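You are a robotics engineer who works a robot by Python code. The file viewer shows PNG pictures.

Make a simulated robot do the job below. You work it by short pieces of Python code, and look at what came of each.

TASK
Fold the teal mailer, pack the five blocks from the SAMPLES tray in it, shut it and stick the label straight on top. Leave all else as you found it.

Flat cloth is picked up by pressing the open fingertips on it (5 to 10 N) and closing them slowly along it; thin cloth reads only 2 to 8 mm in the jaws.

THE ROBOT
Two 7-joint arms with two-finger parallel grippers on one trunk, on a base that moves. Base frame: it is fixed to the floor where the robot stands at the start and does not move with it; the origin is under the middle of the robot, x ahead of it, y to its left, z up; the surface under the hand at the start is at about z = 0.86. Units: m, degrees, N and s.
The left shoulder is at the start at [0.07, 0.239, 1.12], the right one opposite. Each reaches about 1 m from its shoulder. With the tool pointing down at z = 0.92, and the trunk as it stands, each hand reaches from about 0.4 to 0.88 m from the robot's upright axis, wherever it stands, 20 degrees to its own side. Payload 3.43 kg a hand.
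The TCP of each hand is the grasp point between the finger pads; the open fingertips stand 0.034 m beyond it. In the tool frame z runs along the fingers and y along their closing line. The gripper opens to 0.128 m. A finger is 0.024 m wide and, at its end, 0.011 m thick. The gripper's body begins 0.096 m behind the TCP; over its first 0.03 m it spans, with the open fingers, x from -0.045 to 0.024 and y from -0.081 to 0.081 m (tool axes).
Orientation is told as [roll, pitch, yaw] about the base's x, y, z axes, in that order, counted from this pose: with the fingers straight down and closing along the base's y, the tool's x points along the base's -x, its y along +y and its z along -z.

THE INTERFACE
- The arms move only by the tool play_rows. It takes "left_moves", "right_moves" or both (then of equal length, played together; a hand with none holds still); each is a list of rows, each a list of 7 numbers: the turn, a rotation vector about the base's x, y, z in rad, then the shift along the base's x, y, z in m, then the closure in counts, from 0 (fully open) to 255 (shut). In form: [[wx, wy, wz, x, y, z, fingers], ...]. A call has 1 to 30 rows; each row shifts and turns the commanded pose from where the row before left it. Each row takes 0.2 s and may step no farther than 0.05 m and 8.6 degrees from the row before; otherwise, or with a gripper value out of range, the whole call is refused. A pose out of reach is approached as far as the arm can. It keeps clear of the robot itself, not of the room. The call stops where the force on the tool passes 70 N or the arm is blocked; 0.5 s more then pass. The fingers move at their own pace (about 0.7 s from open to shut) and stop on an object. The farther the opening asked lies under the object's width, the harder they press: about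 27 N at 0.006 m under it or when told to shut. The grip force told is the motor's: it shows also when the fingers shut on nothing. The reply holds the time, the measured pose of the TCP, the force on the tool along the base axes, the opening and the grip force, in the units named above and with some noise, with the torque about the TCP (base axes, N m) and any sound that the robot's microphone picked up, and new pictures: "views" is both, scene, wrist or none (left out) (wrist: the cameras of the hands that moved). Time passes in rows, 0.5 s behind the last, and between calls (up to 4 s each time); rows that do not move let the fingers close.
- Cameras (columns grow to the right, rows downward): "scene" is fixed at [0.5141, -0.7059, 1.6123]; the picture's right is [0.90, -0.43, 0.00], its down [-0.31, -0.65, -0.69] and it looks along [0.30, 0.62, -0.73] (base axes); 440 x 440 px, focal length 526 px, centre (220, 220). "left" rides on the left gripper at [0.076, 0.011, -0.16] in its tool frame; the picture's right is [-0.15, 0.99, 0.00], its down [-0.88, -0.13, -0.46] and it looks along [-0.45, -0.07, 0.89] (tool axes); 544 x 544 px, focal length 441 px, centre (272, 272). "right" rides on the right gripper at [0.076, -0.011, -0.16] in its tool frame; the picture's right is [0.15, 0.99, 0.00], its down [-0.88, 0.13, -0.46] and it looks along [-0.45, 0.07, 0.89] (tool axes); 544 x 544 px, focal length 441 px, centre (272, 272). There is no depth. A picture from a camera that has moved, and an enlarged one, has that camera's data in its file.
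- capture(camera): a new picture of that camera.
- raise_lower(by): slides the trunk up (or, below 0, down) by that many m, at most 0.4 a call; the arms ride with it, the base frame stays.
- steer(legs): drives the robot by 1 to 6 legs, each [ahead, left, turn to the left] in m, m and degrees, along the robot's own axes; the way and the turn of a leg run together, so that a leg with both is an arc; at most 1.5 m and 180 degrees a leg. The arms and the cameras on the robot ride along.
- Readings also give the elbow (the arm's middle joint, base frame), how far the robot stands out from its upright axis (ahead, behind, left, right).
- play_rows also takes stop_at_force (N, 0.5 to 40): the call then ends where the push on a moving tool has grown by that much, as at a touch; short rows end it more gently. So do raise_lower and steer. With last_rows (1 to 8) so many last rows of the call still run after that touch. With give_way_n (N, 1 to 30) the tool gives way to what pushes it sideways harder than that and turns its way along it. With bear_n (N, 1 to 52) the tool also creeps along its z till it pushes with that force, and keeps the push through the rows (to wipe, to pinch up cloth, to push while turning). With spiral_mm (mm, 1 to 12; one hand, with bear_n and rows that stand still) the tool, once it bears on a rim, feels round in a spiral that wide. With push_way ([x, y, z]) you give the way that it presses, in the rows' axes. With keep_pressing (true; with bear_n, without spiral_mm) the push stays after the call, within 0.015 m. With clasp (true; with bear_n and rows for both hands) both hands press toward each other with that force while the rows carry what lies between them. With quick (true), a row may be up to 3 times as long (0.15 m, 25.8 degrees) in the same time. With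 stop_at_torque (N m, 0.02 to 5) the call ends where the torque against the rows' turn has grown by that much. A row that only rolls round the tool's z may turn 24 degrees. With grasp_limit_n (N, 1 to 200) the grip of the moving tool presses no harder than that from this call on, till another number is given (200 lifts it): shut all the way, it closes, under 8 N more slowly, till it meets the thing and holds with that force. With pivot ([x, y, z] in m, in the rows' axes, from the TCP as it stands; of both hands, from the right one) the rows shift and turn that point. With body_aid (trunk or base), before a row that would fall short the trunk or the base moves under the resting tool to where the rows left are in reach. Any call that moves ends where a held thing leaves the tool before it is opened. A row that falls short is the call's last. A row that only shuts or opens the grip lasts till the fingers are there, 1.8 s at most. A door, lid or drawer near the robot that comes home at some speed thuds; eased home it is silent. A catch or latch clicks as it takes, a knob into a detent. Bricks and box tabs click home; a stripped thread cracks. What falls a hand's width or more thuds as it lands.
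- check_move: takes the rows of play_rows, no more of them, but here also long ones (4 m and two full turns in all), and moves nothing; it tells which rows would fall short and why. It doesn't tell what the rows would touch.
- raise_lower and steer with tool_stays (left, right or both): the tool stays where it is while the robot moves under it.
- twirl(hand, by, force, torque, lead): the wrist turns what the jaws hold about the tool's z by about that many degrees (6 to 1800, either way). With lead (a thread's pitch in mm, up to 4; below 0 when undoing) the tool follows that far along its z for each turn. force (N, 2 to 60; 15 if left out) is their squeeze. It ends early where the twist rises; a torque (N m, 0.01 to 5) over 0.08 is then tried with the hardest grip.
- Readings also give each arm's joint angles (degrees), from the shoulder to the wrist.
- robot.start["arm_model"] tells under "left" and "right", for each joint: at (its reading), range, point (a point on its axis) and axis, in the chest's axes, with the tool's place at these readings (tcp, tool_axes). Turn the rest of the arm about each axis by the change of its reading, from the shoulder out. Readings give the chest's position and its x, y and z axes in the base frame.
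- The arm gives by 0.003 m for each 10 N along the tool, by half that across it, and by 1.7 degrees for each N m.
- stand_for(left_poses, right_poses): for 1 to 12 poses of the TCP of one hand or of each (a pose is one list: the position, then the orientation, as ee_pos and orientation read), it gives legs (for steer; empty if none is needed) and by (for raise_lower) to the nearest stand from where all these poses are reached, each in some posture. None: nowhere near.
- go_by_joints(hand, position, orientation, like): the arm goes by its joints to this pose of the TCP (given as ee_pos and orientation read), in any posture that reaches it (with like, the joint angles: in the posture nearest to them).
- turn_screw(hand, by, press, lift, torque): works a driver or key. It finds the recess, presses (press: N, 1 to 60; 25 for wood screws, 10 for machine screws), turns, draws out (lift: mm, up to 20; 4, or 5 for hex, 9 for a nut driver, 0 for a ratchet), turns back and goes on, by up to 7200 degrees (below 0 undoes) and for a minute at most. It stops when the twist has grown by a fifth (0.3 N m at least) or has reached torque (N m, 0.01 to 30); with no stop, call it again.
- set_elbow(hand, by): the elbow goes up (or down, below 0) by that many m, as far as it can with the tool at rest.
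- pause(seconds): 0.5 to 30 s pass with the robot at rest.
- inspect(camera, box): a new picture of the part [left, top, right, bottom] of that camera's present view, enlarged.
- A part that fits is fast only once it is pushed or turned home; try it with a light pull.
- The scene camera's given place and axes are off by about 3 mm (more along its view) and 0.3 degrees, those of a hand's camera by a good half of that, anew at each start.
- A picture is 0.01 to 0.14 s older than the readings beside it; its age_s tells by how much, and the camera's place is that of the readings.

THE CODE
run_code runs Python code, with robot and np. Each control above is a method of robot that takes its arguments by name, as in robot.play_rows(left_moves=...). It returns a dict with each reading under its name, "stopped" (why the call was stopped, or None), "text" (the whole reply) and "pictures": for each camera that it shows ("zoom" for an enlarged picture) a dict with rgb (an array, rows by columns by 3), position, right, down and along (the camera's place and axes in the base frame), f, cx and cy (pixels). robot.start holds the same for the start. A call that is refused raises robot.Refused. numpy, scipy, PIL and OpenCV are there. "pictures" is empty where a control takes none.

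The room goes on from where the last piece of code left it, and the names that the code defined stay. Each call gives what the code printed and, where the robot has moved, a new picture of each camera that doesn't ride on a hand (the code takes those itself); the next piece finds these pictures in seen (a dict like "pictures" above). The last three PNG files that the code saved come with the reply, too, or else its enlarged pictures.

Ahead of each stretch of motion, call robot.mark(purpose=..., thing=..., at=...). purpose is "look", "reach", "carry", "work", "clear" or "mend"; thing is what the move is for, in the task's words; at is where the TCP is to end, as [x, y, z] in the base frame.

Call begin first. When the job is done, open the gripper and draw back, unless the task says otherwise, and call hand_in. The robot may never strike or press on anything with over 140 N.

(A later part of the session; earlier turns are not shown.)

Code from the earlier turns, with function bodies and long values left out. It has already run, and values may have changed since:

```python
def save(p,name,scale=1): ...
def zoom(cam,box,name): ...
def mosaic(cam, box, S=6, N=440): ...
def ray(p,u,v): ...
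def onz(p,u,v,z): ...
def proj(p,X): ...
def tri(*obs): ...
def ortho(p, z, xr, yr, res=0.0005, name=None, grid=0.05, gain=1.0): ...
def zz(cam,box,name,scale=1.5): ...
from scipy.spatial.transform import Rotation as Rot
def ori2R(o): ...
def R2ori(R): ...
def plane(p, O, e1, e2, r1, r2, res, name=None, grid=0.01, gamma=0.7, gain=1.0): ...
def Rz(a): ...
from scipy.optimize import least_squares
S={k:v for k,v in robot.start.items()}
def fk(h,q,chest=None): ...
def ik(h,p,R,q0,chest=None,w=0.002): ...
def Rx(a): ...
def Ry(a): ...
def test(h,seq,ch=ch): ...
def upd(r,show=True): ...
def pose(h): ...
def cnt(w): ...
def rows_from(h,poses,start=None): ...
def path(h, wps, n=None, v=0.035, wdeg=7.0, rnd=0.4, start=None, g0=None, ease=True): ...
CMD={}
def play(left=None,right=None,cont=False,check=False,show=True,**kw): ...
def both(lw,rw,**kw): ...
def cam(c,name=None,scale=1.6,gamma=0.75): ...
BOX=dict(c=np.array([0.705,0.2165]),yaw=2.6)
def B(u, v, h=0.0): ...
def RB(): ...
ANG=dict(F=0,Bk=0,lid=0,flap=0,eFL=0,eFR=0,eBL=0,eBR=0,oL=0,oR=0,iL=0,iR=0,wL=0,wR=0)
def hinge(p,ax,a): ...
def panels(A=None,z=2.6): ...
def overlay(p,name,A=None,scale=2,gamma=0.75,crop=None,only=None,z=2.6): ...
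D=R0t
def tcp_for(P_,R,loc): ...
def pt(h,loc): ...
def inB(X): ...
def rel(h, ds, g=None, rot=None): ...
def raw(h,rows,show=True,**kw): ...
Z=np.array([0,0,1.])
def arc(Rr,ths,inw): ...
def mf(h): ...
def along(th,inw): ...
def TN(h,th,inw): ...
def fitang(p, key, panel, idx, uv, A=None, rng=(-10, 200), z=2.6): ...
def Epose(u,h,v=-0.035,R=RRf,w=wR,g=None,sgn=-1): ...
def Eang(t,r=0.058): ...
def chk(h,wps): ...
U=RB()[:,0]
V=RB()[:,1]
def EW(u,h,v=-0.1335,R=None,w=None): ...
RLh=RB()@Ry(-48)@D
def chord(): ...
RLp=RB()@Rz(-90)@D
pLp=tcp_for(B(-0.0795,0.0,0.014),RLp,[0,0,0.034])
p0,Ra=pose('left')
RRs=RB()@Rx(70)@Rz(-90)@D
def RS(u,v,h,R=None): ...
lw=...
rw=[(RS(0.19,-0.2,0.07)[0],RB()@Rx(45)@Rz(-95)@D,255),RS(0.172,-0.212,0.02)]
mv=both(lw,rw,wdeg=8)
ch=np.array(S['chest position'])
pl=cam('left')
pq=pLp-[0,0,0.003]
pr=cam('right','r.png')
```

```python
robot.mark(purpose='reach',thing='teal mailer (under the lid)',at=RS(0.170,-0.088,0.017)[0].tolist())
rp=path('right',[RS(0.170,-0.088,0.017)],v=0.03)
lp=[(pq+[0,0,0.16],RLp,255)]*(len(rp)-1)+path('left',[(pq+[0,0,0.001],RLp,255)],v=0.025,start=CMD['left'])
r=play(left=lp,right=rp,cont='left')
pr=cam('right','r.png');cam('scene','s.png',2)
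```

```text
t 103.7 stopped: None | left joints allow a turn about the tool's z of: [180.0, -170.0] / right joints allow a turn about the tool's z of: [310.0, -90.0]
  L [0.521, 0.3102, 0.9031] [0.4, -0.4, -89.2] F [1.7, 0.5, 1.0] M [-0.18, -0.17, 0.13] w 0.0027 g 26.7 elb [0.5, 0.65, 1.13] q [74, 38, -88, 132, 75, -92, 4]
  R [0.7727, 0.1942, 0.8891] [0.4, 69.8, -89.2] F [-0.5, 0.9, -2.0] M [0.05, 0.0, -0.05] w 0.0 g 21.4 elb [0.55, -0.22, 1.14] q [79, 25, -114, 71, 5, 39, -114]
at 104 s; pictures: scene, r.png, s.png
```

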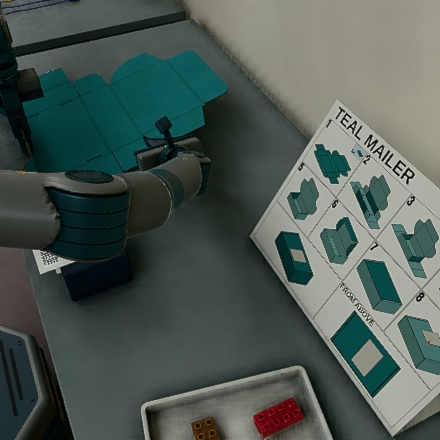

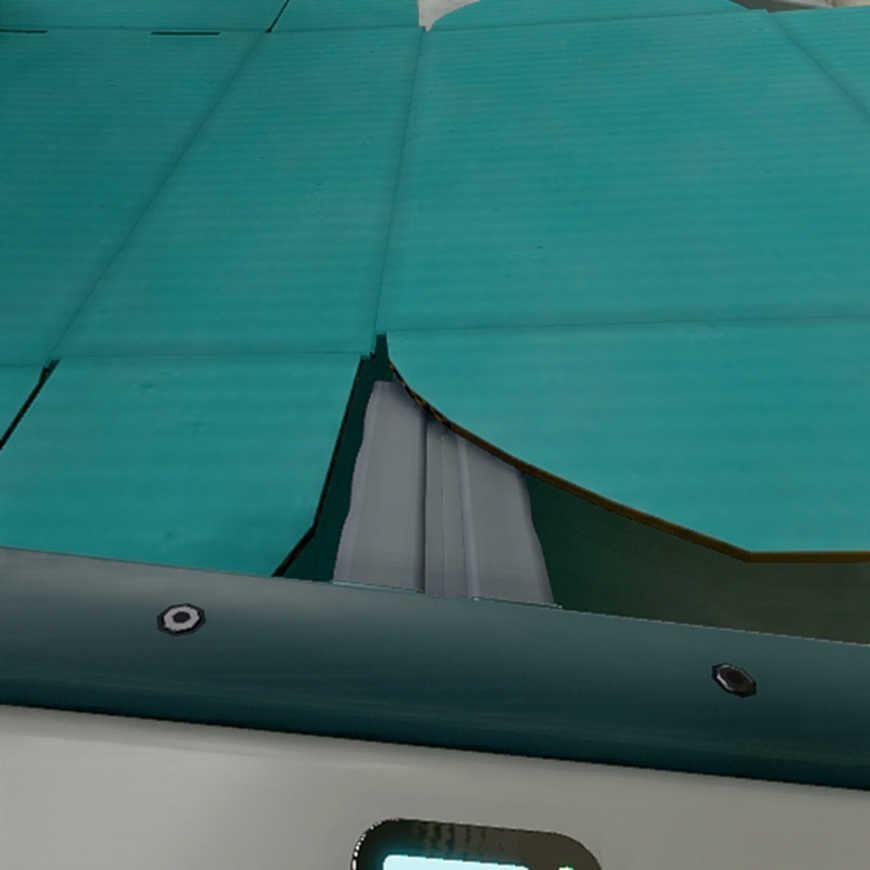

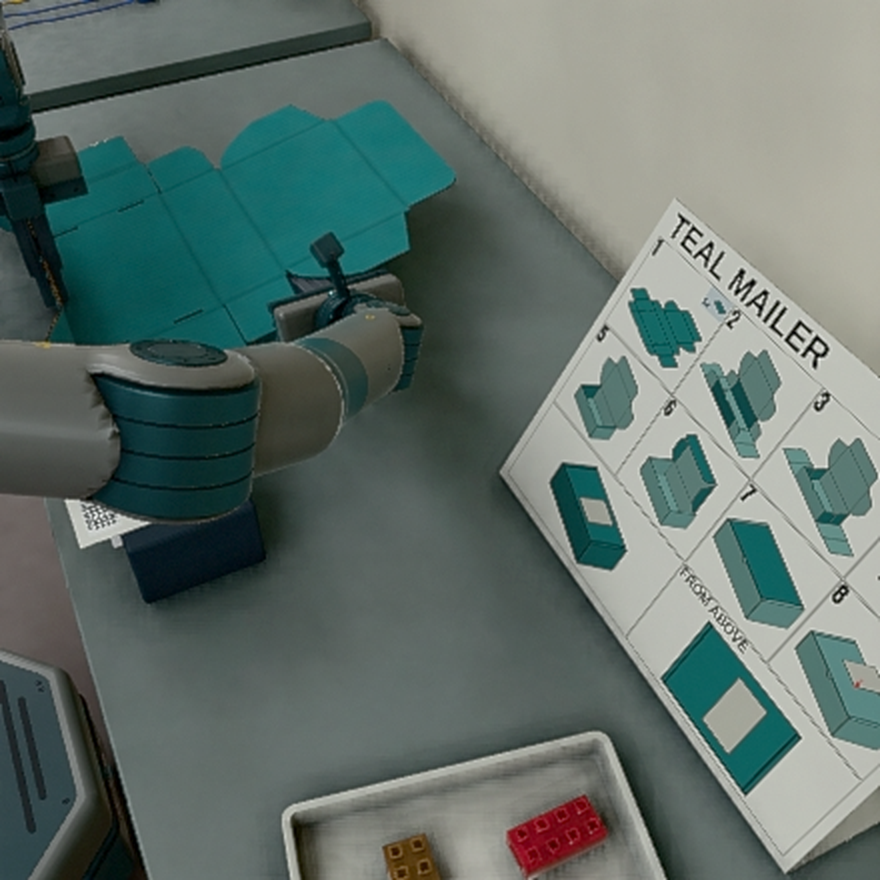

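```python
pLh=tcp_for(B(0.008,0.012,0.030),RLh,[0.012,0,0.034])
robot.mark(purpose='reach',thing='teal mailer (hold the base down)',at=pLh.tolist())
lp=[(pq+[0,0,0.001],RLp,cnt(0.03)),(pq+[-0.003,0,0.006],RLp,cnt(0.055))]
lp+=path('left',[(pq+[-0.006,0,0.095],RB()@Rz(-85)@D,cnt(0.055)),(pLh+[0.02,0.005,0.075],RB()@Ry(-34)@Rz(-12)@D,cnt(0.12)),(pLh+[0.012,0,0.03],RB()@Ry(-44)@D,0),(pLh,RLh,0)],start=lp[-1][:2],g0=cnt(0.055),wdeg=8)
r=play(left=lp,cont=True,check=True)
if 'every row' in r['text']:
    r=play(left=lp,cont=True)
    print(inB(pt('left',[0.012,0,0.034])))
    pr=cam('right');overlay(pr,'r.png',scale=1.6);overlay(cam('scene'),'s.png')
```

```text
CHECK 19 rows: left hand would fall short: row 18 (row 18: joint 4 at its end (1 is at the shoulder); short by 0.012 m and 2.0 degrees; the last pose is in reach with the trunk moved by 0.05 m; with body_aid the robot looks for a place from which the rows are in reach)
at 104 s; pictures: scene
```

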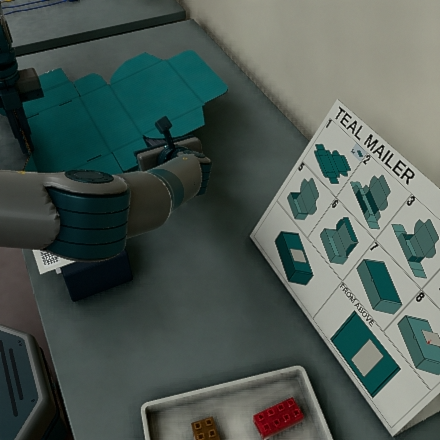

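```python
RLh0=RB()@Ry(-43)@D
pLh=tcp_for(B(0.008,0.0,0.030),RLh0,[0.012,0,0.034])
lp=[(pq+[0,0,0.001],RLp,cnt(0.03)),(pq+[-0.003,0,0.006],RLp,cnt(0.055))]
lp+=path('left',[(pq+[-0.006,0,0.095],RB()@Rz(-85)@D,cnt(0.055)),(pLh+[0.02,0.005,0.075],RB()@Ry(-30)@Rz(-12)@D,cnt(0.12)),(pLh+[0.012,0,0.03],RB()@Ry(-39)@D,0),(pLh,RLh0,0)],start=lp[-1][:2],g0=cnt(0.055),wdeg=8)
r=play(left=lp,cont=True,check=True)
if 'every row' in r['text']:
    r=play(left=lp,cont=True)
    print(inB(pt('left',[0.012,0,0.034])))
    pr=cam('right');overlay(pr,'r.png',scale=1.6);overlay(cam('scene'),'s.png')
```

```text
CHECK 19 rows: every row is in reach
t 108.3 stopped: None | left joints allow a turn about the tool's z of: [320.0, -160.0]
  L [0.5942, 0.3101, 0.9196] [-0.2, -43.0, 0.8] F [1.2, 0.2, 0.8] M [-0.01, 0.01, 0.02] w 0.1272 g 0.2 elb [0.48, 0.64, 1.06] q [63, 37, -90, 143, 20, -105, 96]
  R [0.7729, 0.1941, 0.8892] [0.4, 69.8, -89.1] F [-0.5, 1.0, -1.4] M [0.08, 0.0, 0.0] w 0.0 g 21.4 elb [0.55, -0.23, 1.15] q [79, 25, -114, 71, 5, 39, -114]
[ 0.00710384 -0.00116708  0.02705015]
at 108 s; pictures: scene, r.png, s.png
```

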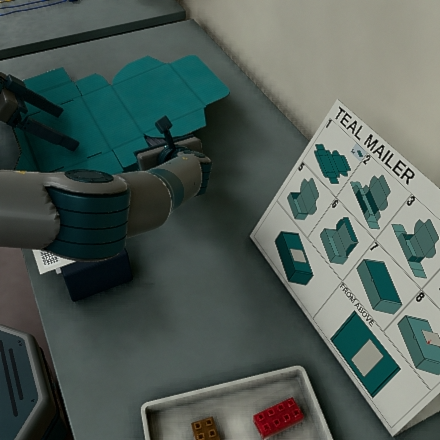

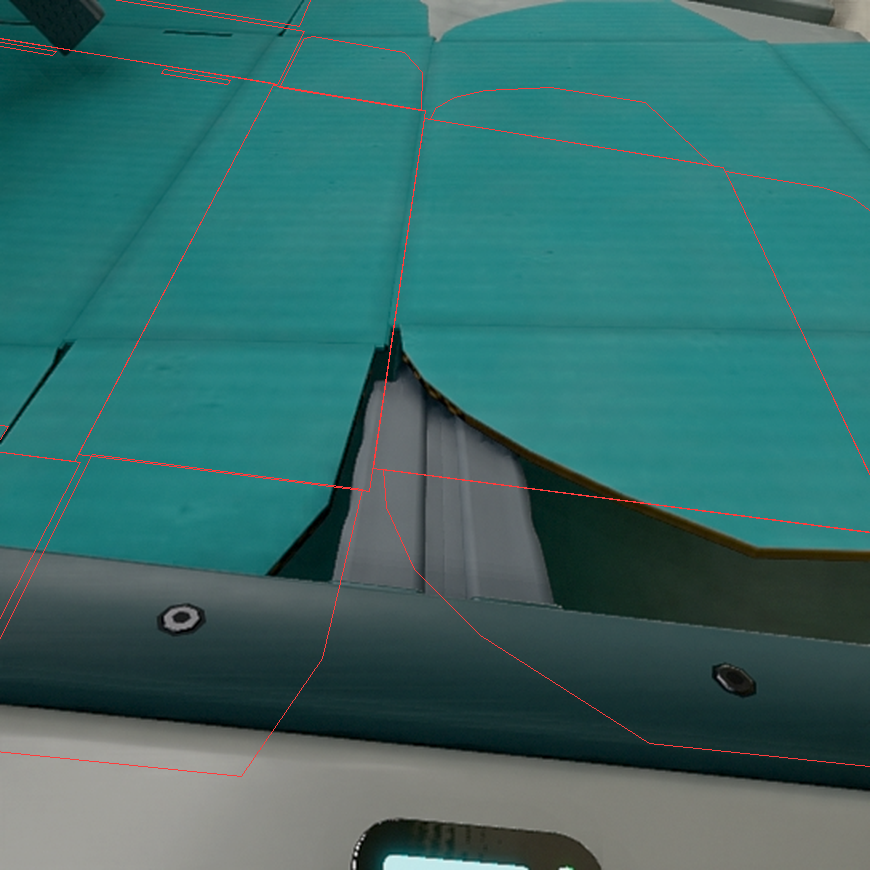

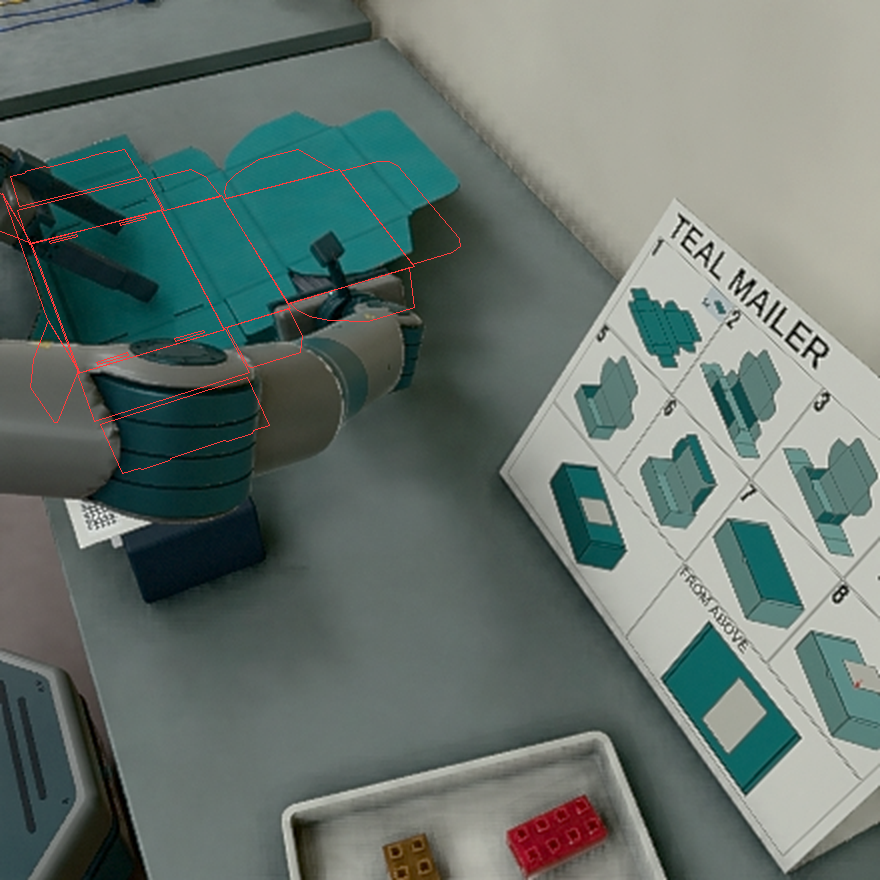

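```python
RLh=RB()@Ry(-47)@D
pLh=tcp_for(B(0.008,0.0,0.004),RLh,[0.012,0,0.034])
robot.mark(purpose='work',thing='teal mailer (hold the base down)',at=pLh.tolist())
lp=path('left',[(pLh,RLh,0)],n=5,start=CMD['left'])
lp+=[lp[-1]]*4
r=play(left=lp,cont=True,bear_n=26,push_way=[0,0,-1],keep_pressing=True)
print(inB(pt('left',[0.012,0,0.034])),mf('right'))
pr=cam('right');overlay(pr,'r.png',dict(Bk=28),scale=1.6)
sc=mosaic('scene',[0,30,240,200],S=4);overlay(sc,'s.png',dict(Bk=28),scale=1.3)
```

```text
t 110.2 stopped: None | left joints allow a turn about the tool's z of: [320.0, -160.0]
  L [0.5917, 0.3093, 0.8942] [-0.1, -48.4, 0.3] F [0.2, 0.6, 25.5] M [0.21, -0.46, 0.06] w 0.1272 g 0.0 elb [0.47, 0.64, 1.04] q [58, 37, -95, 142, 7, -104, 96]
  R [0.7715, 0.1942, 0.8879] [0.9, 69.8, -88.6] F [-3.2, -0.3, -6.3] M [0.05, -0.09, -0.01] w 0.0 g 21.2 elb [0.55, -0.22, 1.14] q [79, 25, -114, 71, 5, 39, -114]
[ 0.00764413 -0.00202135  0.00315297] [-2.66, 0.16, -6.19]
at 110 s; pictures: scene, r.png, s.png
```

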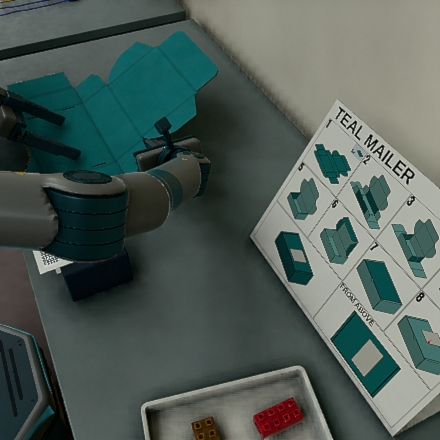

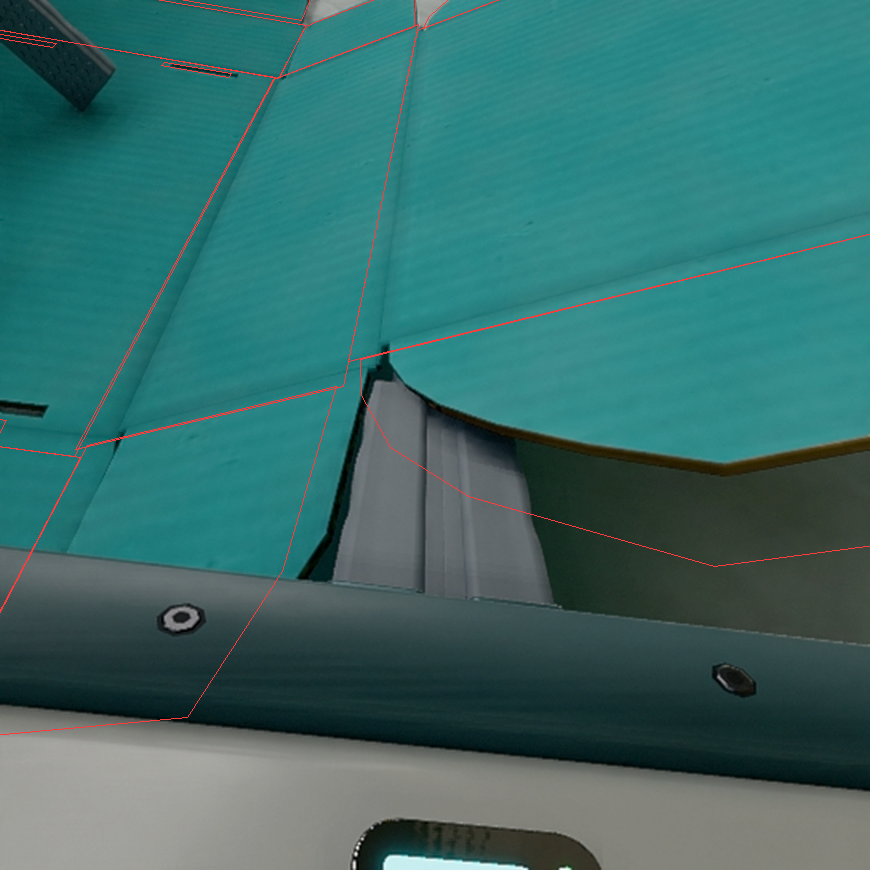

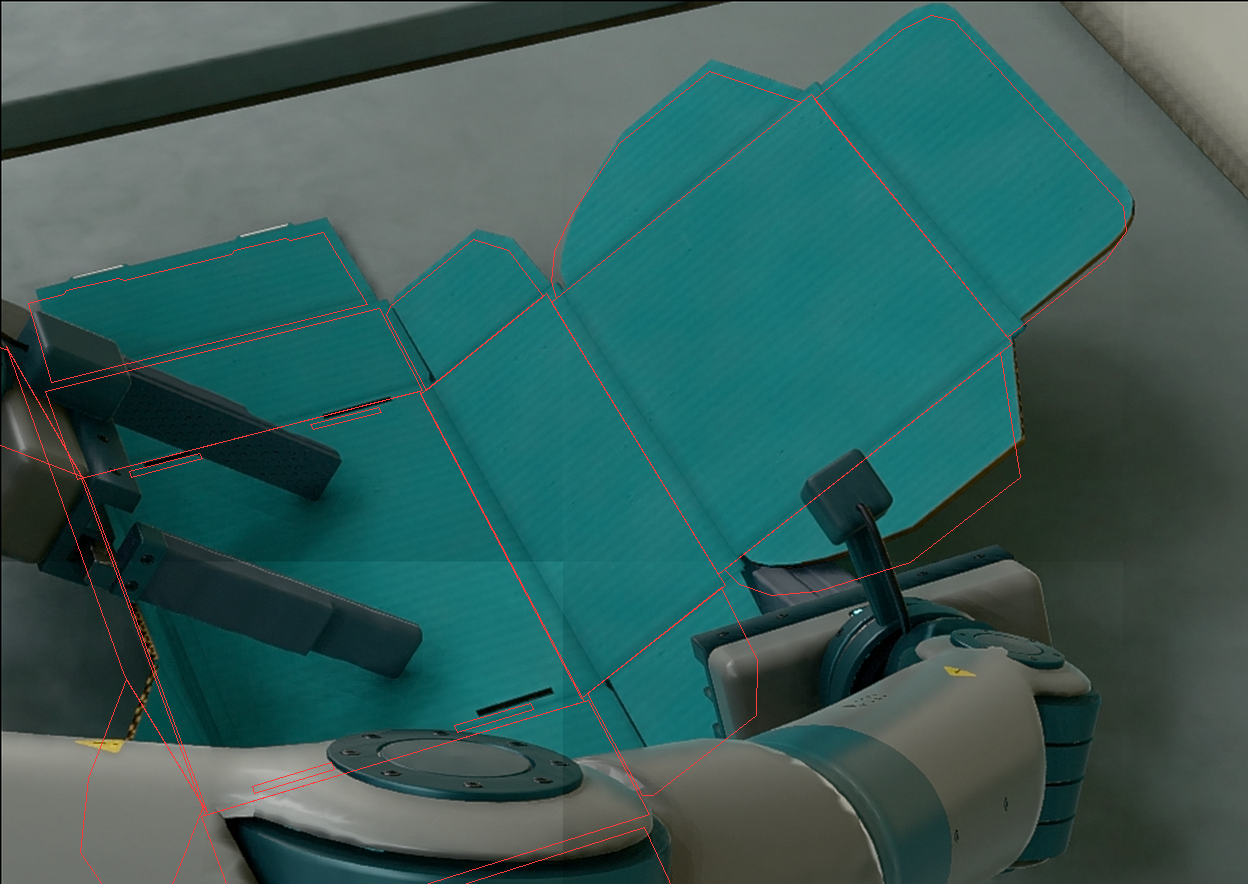

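```python
def fit(obs,keys,pose_=True,apply=True,z=2.6,A0=None):
    # obs: (pic,scale,panel,idx,(u,v)) ; idx int -> vertex, tuple -> point on that edge
    c0=BOX['c'].copy();y0=BOX['yaw'];A0={**ANG,**(A0 or {})}
    def f(x):
        if pose_: BOX['c']=c0+x[:2]/1000;BOX['yaw']=y0+x[2]
        A={**A0,**{k:x[3+i] for i,k in enumerate(keys)}};Pn=panels(A,z);out=[]
        for p,sc_,pn,idx,uv in obs:
            uv=np.array(uv,float)/sc_
            Q=Pn[pn][[idx] if isinstance(idx,int) else list(idx)];q=proj(p,Q)
            mm=np.linalg.norm(Q.mean(0)-p['position'])/p['f']*1000
            if isinstance(idx,int): out+=list((q[0]-uv)*mm)
            else:
                d=q[1]-q[0];d/=np.linalg.norm(d);out.append((d[0]*(uv[1]-q[0][1])-d[1]*(uv[0]-q[0][0]))*mm)
        return np.r_[out,x[:3]*0.01]
    r=least_squares(f,np.r_[0,0,0,[A0[k] for k in keys]],diff_step=None,x_scale=1.0)
    res=f(r.x)
    print('c',BOX['c'].round(4),'yaw %.2f'%BOX['yaw'],{k:round(float(r.x[3+i]),1) for i,k in enumerate(keys)},'res mm',np.round(res[:-3],1))
    if apply:
        for i,k in enumerate(keys): ANG[k]=float(r.x[3+i])
    else: BOX['c']=c0;BOX['yaw']=y0
    global U,V
    U=RB()[:,0];V=RB()[:,1]
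def scm(box,S=4):
    p=mosaic('scene',box,S=S);p['position']=p['position']+np.array([-0.002,-0.0005,0.001]);return p
sc['position']=sc['position']+np.array([-0.002,-0.0005,0.001])
fit([(sc,1.3,'iL',1,(37,291)),(sc,1.3,'iL',10,(327,218)),(sc,1.3,'s1R',1,(550,688)),(sc,1.3,'s1R',3,(479,716)),(sc,1.3,'s1L',2,(389,398)),
     (sc,1.3,'wL',5,(711,60)),(sc,1.3,'wL',4,(623,131)),(sc,1.3,'wR',5,(1022,438)),(sc,1.3,'wR',4,(914,526)),(sc,1.3,'lid',1,(1024,324)),(sc,1.3,'lid',2,(816,83)),(sc,1.3,'eBL',3,(478,230))],['Bk','lid','wR','wL'],A0=dict(Bk=27))
overlay(pr,'r.png',scale=1.6)
```

```text
c [0.6083 0.3199] yaw 1.29 {'Bk': 27.7, 'lid': 0.0, 'wR': 8.9, 'wL': 1.1} res mm [-0.7  2.4  0.5  3.1 -0.7 -1.5 -0.7 -0.9 -0.2 -1.6  0.8 -0.7  0.2  0.
  0.1  0.4 -0.2 -0.3 -0.1  0.3  0.2 -0.4  0.9 -0.7]
at 110 s; pictures: r.png
```

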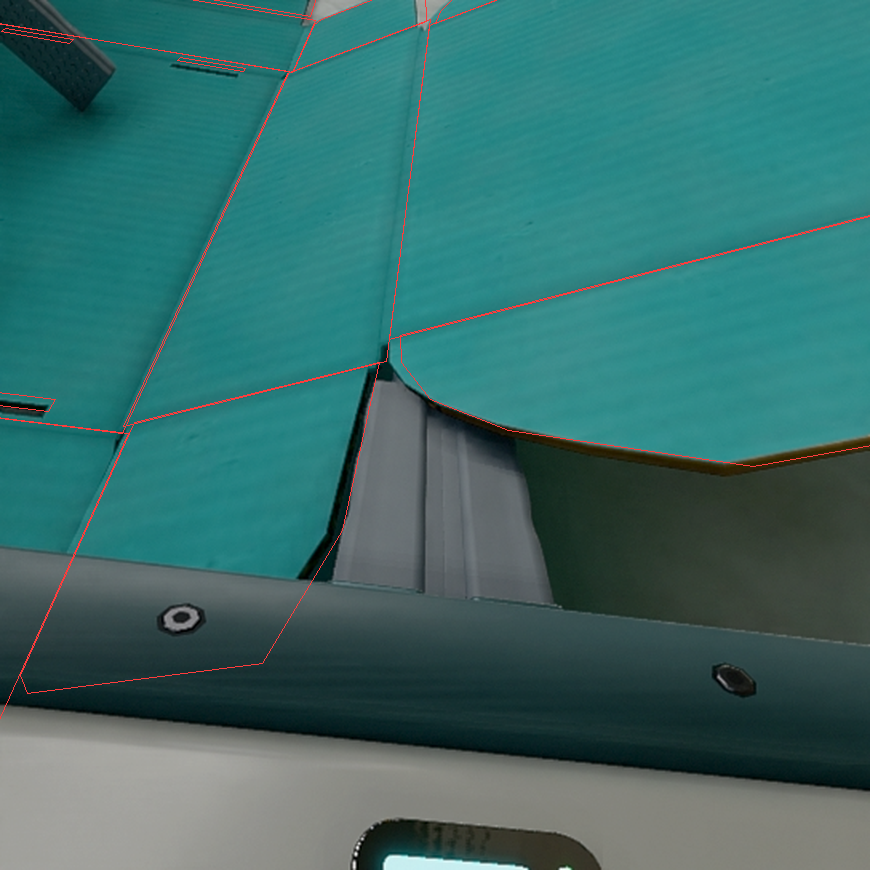

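```python
BOX['c']=np.array([0.607,0.318]);U=RB()[:,0];V=RB()[:,1]
FP=np.array([[x,y*(0.011 if s_<0.048 else 0.016),0.034-s_] for s_ in np.r_[0,np.arange(0.004,0.13,0.004)] for x in(-0.012,0,0.012) for y in(-1,0,1)])
def halfw(ub):  # half width of the rear chain at blank coordinate ub (m)
    return np.interp(ub,[0.0795,0.083,0.140,0.152,0.155,0.160,0.162,0.171,0.188,0.226,0.282,0.307,0.313,0.385],[0.123,0.198,0.198,0.172,0.123,0.115,0.128,0.146,0.162,0.183,0.183,0.115,0.11,0.11])
def sweep_pose(th,r,v,R):
    a=np.radians(th);e=np.array([np.cos(a),0,np.sin(a)]);n=np.array([np.sin(a),0,-np.cos(a)])
    Q=(FP-[0,0,0.034])@(RB().T@R).T+e*r+[0,v,0]
    ins=np.abs(Q[:,1])<halfw(0.0795+Q@e)
    d=0.0015-(Q[ins]@n).min()
    C=np.array([0.0795,v,0.0015])+e*r+n*d
    return (tcp_for(B(*C),R,[0,0,0.034]),R,255)
t0=inB(pt('right',[0,0,0.034]));a=np.radians(27.7);r0=(t0[0]-0.0795)*np.cos(a)+(t0[2]-0.0015)*np.sin(a);print(t0,r0)
def Rsw(th): return Rz(np.interp(th,[28,80],[0,10]))@RRs
print(inB(sweep_pose(27.7,r0,t0[1],RRs)[0]+RRs[:,2]*0.034))
ths=[32,37,44,52,61,70,79,88,97,106,114,121,127,131,133,133,133,133]
sw=[sweep_pose(t,np.interp(t,[28,70],[r0,0.090]),np.interp(t,[28,70],[t0[1],-0.092]),Rsw(t)) for t in ths]
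print([inB(p+R[:,2]*0.034).round(3).tolist() for p,R,g in sw[::3]], inB(sw[-1][0]-sw[-1][1][:,2]*0.24))
r=play(right=sw,cont=True,check=True)
```

```text
[ 0.16214006 -0.0955729   0.01666131] 0.08021659772099896
[ 0.1644833 -0.0955729  0.0121981]
[[0.164, -0.095, 0.019], [0.158, -0.094, 0.049], [0.112, -0.092, 0.087], [0.069, -0.092, 0.092], [0.038, -0.092, 0.083], [0.03, -0.092, 0.079]] [ 0.07105933 -0.34622971  0.1723966 ]
CHECK 18 rows: every row is in reach
at 110 s; pictures: scene
```

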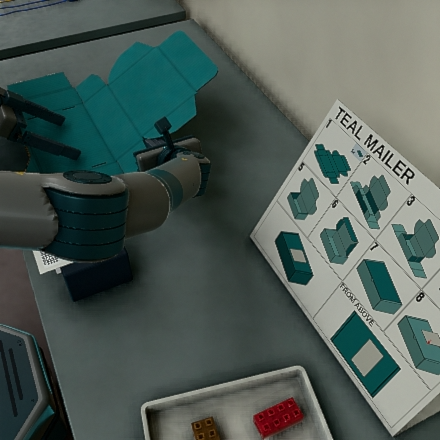

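```python
robot.mark(purpose='work',thing='teal mailer (fold the back wall up)',at=sw[-1][0].tolist())
r=play(right=sw,cont=True)
print(mf('right'),mf('left'))
pr=cam('right');overlay(pr,'r.png',dict(Bk=133,wR=0),scale=1.6)
sc=scm([0,0,200,200]);overlay(sc,'s.png',dict(Bk=133,wR=0),scale=1.2)
```

```text
t 113.9 stopped: None | right joints allow a turn about the tool's z of: [320.0, -110.0]
  L [0.5913, 0.3087, 0.8937] [-0.2, -48.0, 0.3] F [0.8, 0.9, 26.0] M [0.17, -0.23, 0.08] w 0.1271 g 0.1 elb [0.47, 0.64, 1.04] q [58, 37, -94, 141, 8, -104, 96]
  R [0.6437, 0.1953, 0.9526] [1.0, 70.0, -78.6] F [2.5, 1.6, 1.4] M [0.05, -0.03, -0.06] w 0.0 g 21.0 elb [0.54, -0.28, 1.2] q [87, 33, -118, 97, 1, 32, -113]
[2.02, 0.96, 0.31] [0.93, 0.19, 26.24]
at 114 s; pictures: scene, r.png, s.png
```

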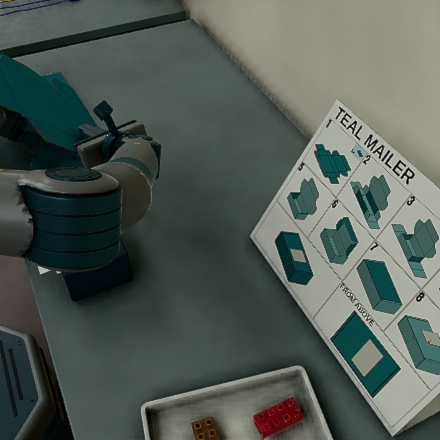

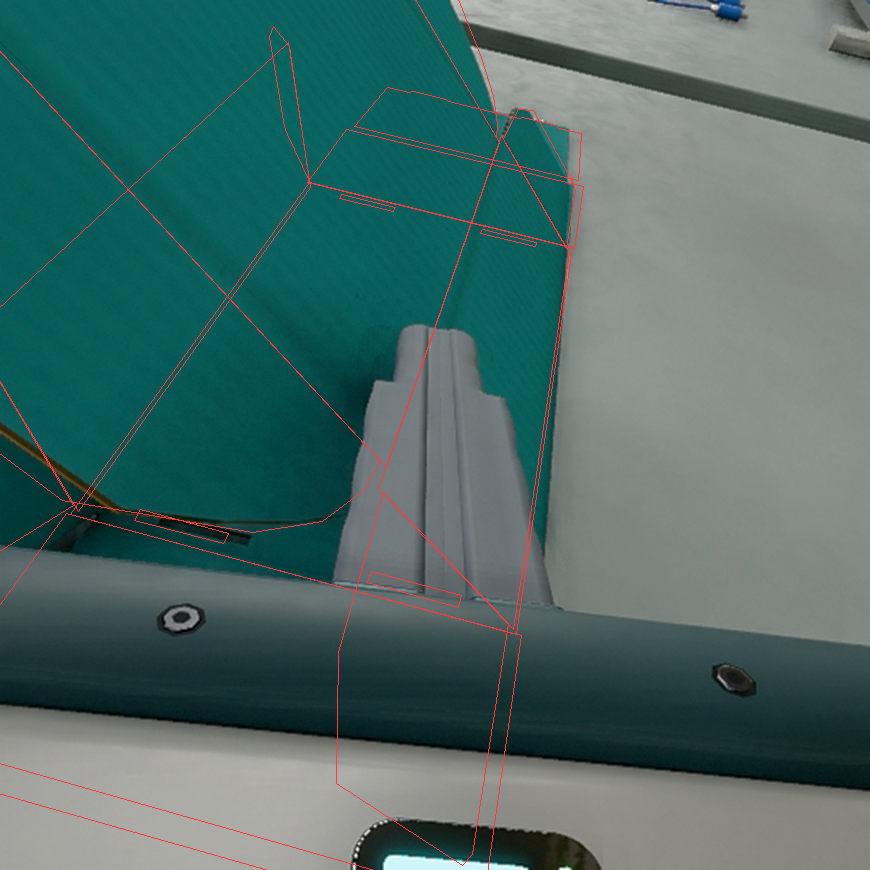

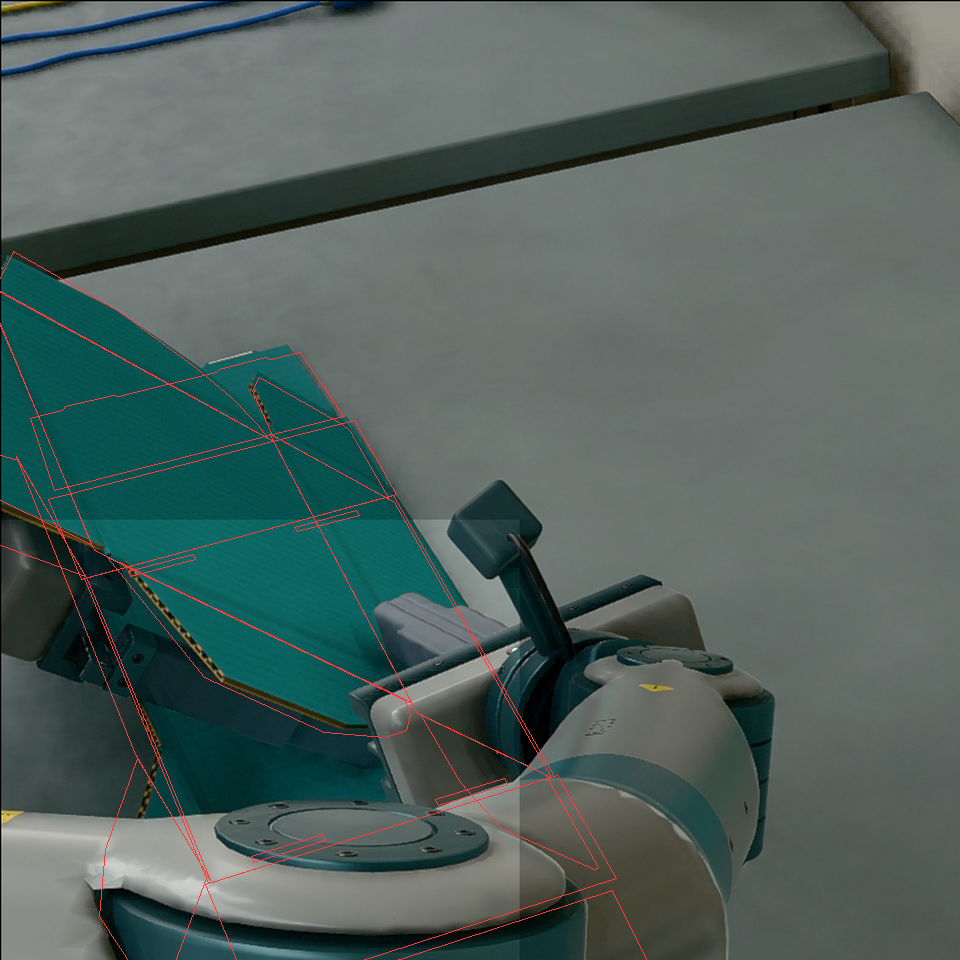

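```python
ths=[128,120,110,100,90,81,73,66,60,56]
sw=[sweep_pose(t,np.interp(t,[56,90],[0.075,0.090]),np.interp(t,[56,70],[-0.11,-0.092]),Rsw(max(t,70))) for t in ths]
robot.mark(purpose='clear',thing='teal mailer (back wall)',at=sw[-1][0].tolist())
r=play(right=sw,cont=True)
print(mf('right'),mf('left'),inB(pt('right',[0,0,0.034])))
ANG.update(Bk=66,lid=0,wR=0,wL=0)
pr=cam('right');overlay(pr,'r.png',scale=1.6)
sc=scm([0,0,200,200]);overlay(sc,'s.png',scale=1.2)
pl=cam('left');overlay(pl,'l.png',scale=1.6)
```

```text
t 117.1 stopped: None | right joints allow a turn about the tool's z of: [300.0, -90.0]
  L [0.5915, 0.3087, 0.8937] [-0.1, -48.1, 0.3] F [0.3, 0.3, 25.0] M [0.16, -0.28, 0.1] w 0.1271 g 0.0 elb [0.46, 0.64, 1.04] q [58, 37, -95, 141, 7, -103, 96]
  R [0.7513, 0.1803, 0.9243] [0.4, 70.0, -81.2] F [1.0, -0.1, 0.1] M [0.03, 0.0, 0.0] w 0.0 g 20.9 elb [0.55, -0.23, 1.17] q [82, 26, -115, 71, 1, 48, -112]
[2.02, 0.96, 0.31] [0.93, 0.19, 26.24] [ 0.13721854 -0.10921364  0.0531716 ]
at 117 s; pictures: scene, r.png, s.png, l.png
```

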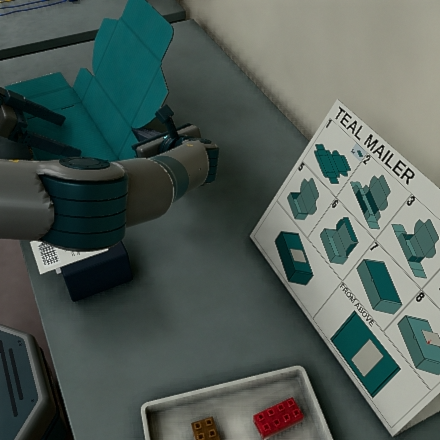

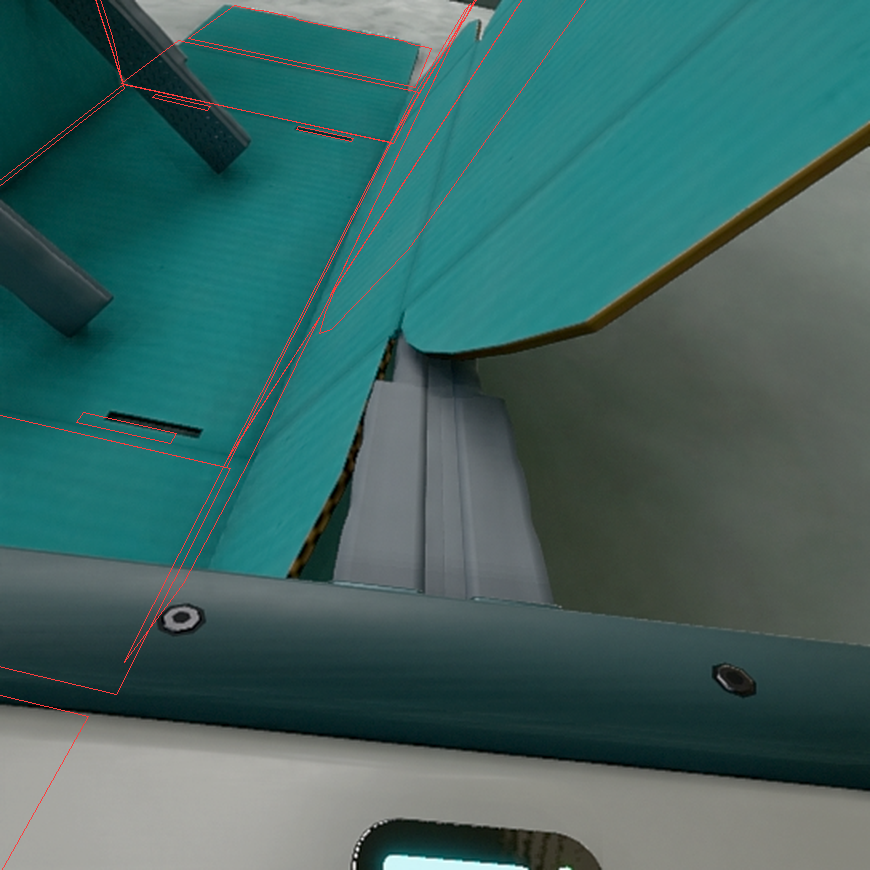

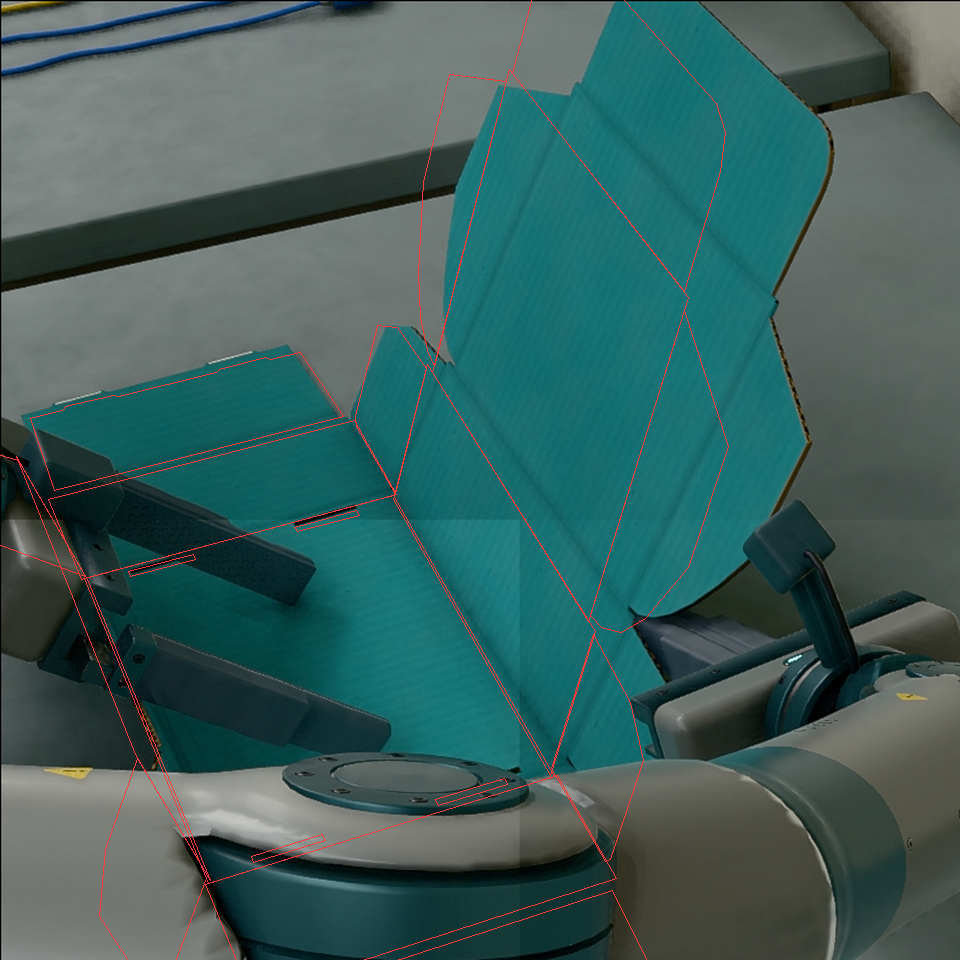

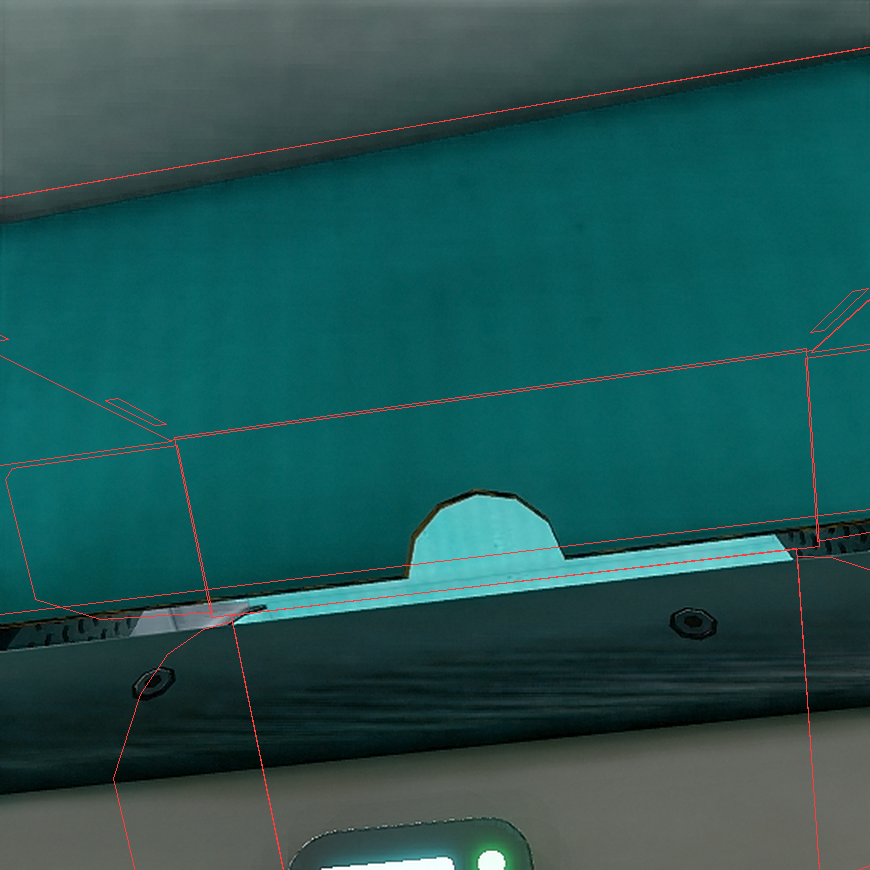

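```python
fit([(sc,1.2,'iL',1,(21,415)),(sc,1.2,'iL',10,(289,346)),(sc,1.2,'s1L',2,(355,506)),(pr,1.6,'s1R',1,(202,429)),(pr,1.6,'s1R',3,(106,419)),
     (sc,1.2,'wL',5,(499,86)),(sc,1.2,'wR',5,(806,441)),(sc,1.2,'lid',1,(776,302)),(sc,1.2,'lid',2,(577,82)),(sc,1.2,'eBL',3,(384,326)),(pr,1.6,'wR',4,(590,321)),(sc,1.2,'Bk',2,(447,362))],['Bk','lid','wR','wL'],A0=dict(Bk=57))
r=upd(robot.pause(seconds=1.0));print(mf('right'))
```

```text
c [0.6106 0.3224] yaw 2.99 {'Bk': 57.2, 'lid': -0.9, 'wR': 1.4, 'wL': 1.4} res mm [ 0.2  2.6  0.4  1.9 -0.5 -0.6  0.8 -1.  -0.1 -0.8  0.2 -0.6 -0.   1.
 -0.6  0.3  0.   0.8  1.5 -1.2  0.4 -0.9 -0.8 -0.1]
t 118.1 stopped: None | 
  L [0.5915, 0.3087, 0.8937] [-0.1, -48.1, 0.3] F [1.5, 0.4, 25.5] M [0.14, -0.26, 0.09] w 0.1271 g 0.1 elb [0.46, 0.64, 1.04] q [58, 37, -95, 141, 7, -103, 96]
  R [0.7513, 0.1804, 0.9243] [0.4, 70.0, -81.2] F [0.5, -0.1, -1.1] M [0.0, -0.01, 0.04] w 0.0 g 20.9 elb [0.55, -0.23, 1.17] q [82, 26, -115, 71, 1, 48, -112]
[0.1, -0.08, 0.03]
at 118 s; pictures: scene
```

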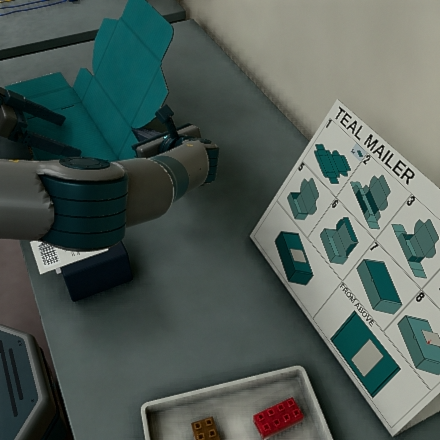

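```python
BOX['c']=np.array([0.6102,0.3212]);U=RB()[:,0];V=RB()[:,1]
ANG.update(Bk=57,lid=0,wR=0,wL=0,F=83)
def wallframe(front,th):
    a=np.radians(th);s_=-1 if front else 1
    e=np.array([s_*np.cos(a),0,np.sin(a)]);n=np.array([-s_*np.sin(a),0,np.cos(a)]);O=np.array([s_*0.0795,0,0.0015])
    return O,e,n
def ear_R(front,side,th,roll,camtop=True):
    # gripper axes in the box frame; side=+1 left, -1 right
    O,e,n=wallframe(front,th);o=np.array([0,side,0.]);a=np.radians(roll)
    z=-(o*np.sin(a)+e*np.cos(a));x=(-o*np.cos(a)+e*np.sin(a))*(1 if camtop else -1);y=np.cross(z,x)
    return np.stack([x,y,z],1)
def ear_pose(front,side,th,roll,phi,w,rho=0.05,r=0.042,gap=0.0,camtop=True):
    O,e,n=wallframe(front,th);o=np.array([0,side,0.]);Rb=ear_R(front,side,th,roll,camtop);a=np.radians(phi)
    H=O+o*0.123;d=o*np.cos(a)+n*np.sin(a);m=-n*np.cos(a)+o*np.sin(a)
    # points of the pushing (inner) finger relative to its tip centre
    Q=np.array([Rb[:,0]*x+n*y-Rb[:,2]*s_ for s_ in np.arange(0,0.13,0.004) for x in(-0.012,0.012) for y in(-0.0055,0.0055 if s_<0.048 else 0.0105)])+d*rho+e*r
    ins=(Q@d<0.075)&(Q@e<0.0725)&(Q@d>0)
    k=0.0014+gap-(Q[ins]@m).min()
    C=H+d*rho+e*r+m*k-n*(0.0055+w/2)
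    R=RB()@Rb
    return (tcp_for(B(*C),R,[0,0,0.034]),R,cnt(w))
def tips(ps):
    for p,R,g in ps:
        w=0.128*(1-g/255);print(inB(p+R@[0,-w/2,0.034]).round(3),inB(p+R@[0,w/2,0.034]).round(3),'wrist',(p-R[:,2]*0.242).round(3),round(w,3))
seq=[(0,58,0.0,0.004),(6,64,0.0,0),(15,70,0.005,0),(28,72,0.02,0),(43,72,0.04,0),(58,72,0.058,0),(73,71,0.07,0),(88,70,0.075,0),(102,70,0.072,0),(116,70,0.062,0),(129,70,0.052,0),(141,70,0.042,0),(152,70,0.031,0),(162,70,0.021,0)]
eb=[ear_pose(False,-1,th,70,phi,w,gap=g) for phi,th,w,g in seq]
tips(eb)
RLh=RB()@Ry(-40)@D
pLh=tcp_for(B(0.0,0.04,0.006),RLh,[0.012,0,0.034])
p0,Ra=pose('left');print(p0,pLh)
```

```text
[ 0.116 -0.173  0.028] [ 0.116 -0.173  0.028] wrist [ 0.798 -0.102  0.968] 0.0
[ 0.105 -0.173  0.036] [ 0.105 -0.173  0.036] wrist [ 0.779 -0.103  0.98 ] 0.0
[ 0.094 -0.173  0.041] [ 0.099 -0.173  0.039] wrist [ 0.761 -0.104  0.988] 0.005
[ 0.082 -0.171  0.045] [ 0.101 -0.171  0.039] wrist [ 0.753 -0.102  0.991] 0.02
[ 0.071 -0.165  0.048] [ 0.109 -0.165  0.036] wrist [ 0.751 -0.097  0.992] 0.04
[ 0.061 -0.156  0.052] [ 0.116 -0.156  0.034] wrist [ 0.75  -0.088  0.992] 0.058
[ 0.055 -0.144  0.054] [ 0.121 -0.144  0.032] wrist [ 0.75  -0.076  0.992] 0.07
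[ 0.052 -0.13   0.056] [ 0.123 -0.13   0.03 ] wrist [ 0.75  -0.062  0.991] 0.075
[ 0.052 -0.119  0.056] [ 0.119 -0.119  0.032] wrist [ 0.748 -0.05   0.992] 0.072
[ 0.054 -0.108  0.056] [ 0.112 -0.108  0.034] wrist [ 0.744 -0.039  0.993] 0.062
[ 0.058 -0.098  0.054] [ 0.107 -0.098  0.036] wrist [ 0.743 -0.029  0.993] 0.052
[ 0.063 -0.089  0.052] [ 0.103 -0.089  0.038] wrist [ 0.744 -0.021  0.993] 0.042
[ 0.07  -0.083  0.05 ] [ 0.099 -0.083  0.039] wrist [ 0.745 -0.014  0.992] 0.031
[ 0.077 -0.078  0.047] [ 0.097 -0.078  0.04 ] wrist [ 0.747 -0.009  0.992] 0.021
[0.5915 0.3087 0.8937] [0.59546592 0.36048408 0.89925896]
at 118 s; pictures: none, as the robot has not moved
```

```python
def ear_pose(front,side,th,roll,phi,w,rho=0.05,r=0.042,gap=0.0,camtop=True,thR=None):
    O,e,n=wallframe(front,th);o=np.array([0,side,0.]);thR=th if thR is None else thR
    Rb=ear_R(front,side,thR,roll,camtop);nR=wallframe(front,thR)[2];a=np.radians(phi)
    H=O+o*0.123;d=o*np.cos(a)+n*np.sin(a);m=-n*np.cos(a)+o*np.sin(a)
    Q=np.array([Rb[:,0]*x+nR*y-Rb[:,2]*s_ for s_ in np.arange(0,0.13,0.004) for x in(-0.012,0.012) for y in(-0.0055,0.0055 if s_<0.048 else 0.0105)])+d*rho+e*r
    ins=(Q@d<0.075)&(Q@e<0.0725)&(Q@d>0)
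    k=0.0014+gap-(Q[ins]@m).min()
    C=H+d*rho+e*r+m*k-nR*(0.0055+w/2)
    R=RB()@Rb
    return (tcp_for(B(*C),R,[0,0,0.034]),R,cnt(w))
eb=[ear_pose(False,-1,th,70,phi,w,gap=g,thR=72) for phi,th,w,g in seq]
robot.mark(purpose='reach',thing='teal mailer (right back ear; hold the base)',at=eb[0][0].tolist())
# left: commanded pose lies deeper than measured, so step by relative rows
rp=path('right',[eb[0]],n=6,start=CMD['right'])
dR=Rot.from_matrix(RLh@(Rz(0.4)@Ry(-47)@D).T).as_rotvec()
dl=pLh-p0
lrows=[[0,0,0,0,0,0.009,0],[*(dR*0.2),dl[0]*0.2,dl[1]*0.15,0.008,0],[*(dR*0.3),dl[0]*0.3,dl[1]*0.35,0.002,0],[*(dR*0.3),dl[0]*0.3,dl[1]*0.35,0.0,0],[*(dR*0.2),dl[0]*0.2,dl[1]*0.15,-0.002,0],[0,0,0,0,0,-0.002,0]]
lrows=[[float(x) for x in r_[:6]]+[0] for r_ in lrows]
rrows=rows_from('right',rp,CMD['right'])
print(robot.check_move(left_moves=lrows,right_moves=rrows)['text'])
r=upd(robot.play_rows(left_moves=lrows,right_moves=rrows,views='none'));CMD['right']=rp[-1][:2]
print(inB(pt('left',[0.012,0,0.034])))
r=raw('left',rel('left',[-Z*0.002]*2+[Z*0]*4),bear_n=26,push_way=[0,0,-1],keep_pressing=True)
print(inB(pt('left',[0.012,0,0.034])))
pr=cam('right');overlay(pr,'r.png',scale=1.6)
```

```text
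every row is in reach
t 119.7 stopped: None | left joints allow a turn about the tool's z of: [310.0, -170.0] / right joints allow a turn about the tool's z of: [290.0, -100.0]
  L [0.5931, 0.3628, 0.898] [-0.2, -40.0, 2.9] F [0.2, 0.1, 0.1] M [0.04, -0.01, -0.01] w 0.1272 g 0.1 elb [0.44, 0.69, 1.08] q [61, 46, -90, 142, 21, -98, 94]
  R [0.7465, 0.1237, 0.8988] [-43.4, 63.2, -126.9] F [0.3, 0.7, 0.3] M [0.0, 0.01, -0.01] w 0.0 g 21.3 elb [0.54, -0.25, 1.16] q [81, 29, -119, 69, 4, 55, -99]
[-0.00224208  0.04229691  0.0047412 ]
t 121.1 stopped: None | left joints allow a turn about the tool's z of: [310.0, -170.0]
  L [0.594, 0.3632, 0.896] [0.0, -41.0, 2.9] F [-3.2, 2.2, 26.4] M [0.14, -0.25, -0.01] w 0.1271 g 0.0 elb [0.44, 0.69, 1.08] q [60, 46, -90, 142, 19, -97, 94]
  R [0.7447, 0.1237, 0.8983] [-43.2, 63.2, -126.6] F [0.6, -0.2, 0.1] M [0.0, 0.0, 0.0] w 0.0 g 21.8 elb [0.54, -0.25, 1.16] q [81, 29, -119, 68, 4, 55, -99]
[-0.00073484  0.04276708  0.00296717]
at 121 s; pictures: scene, r.png
```

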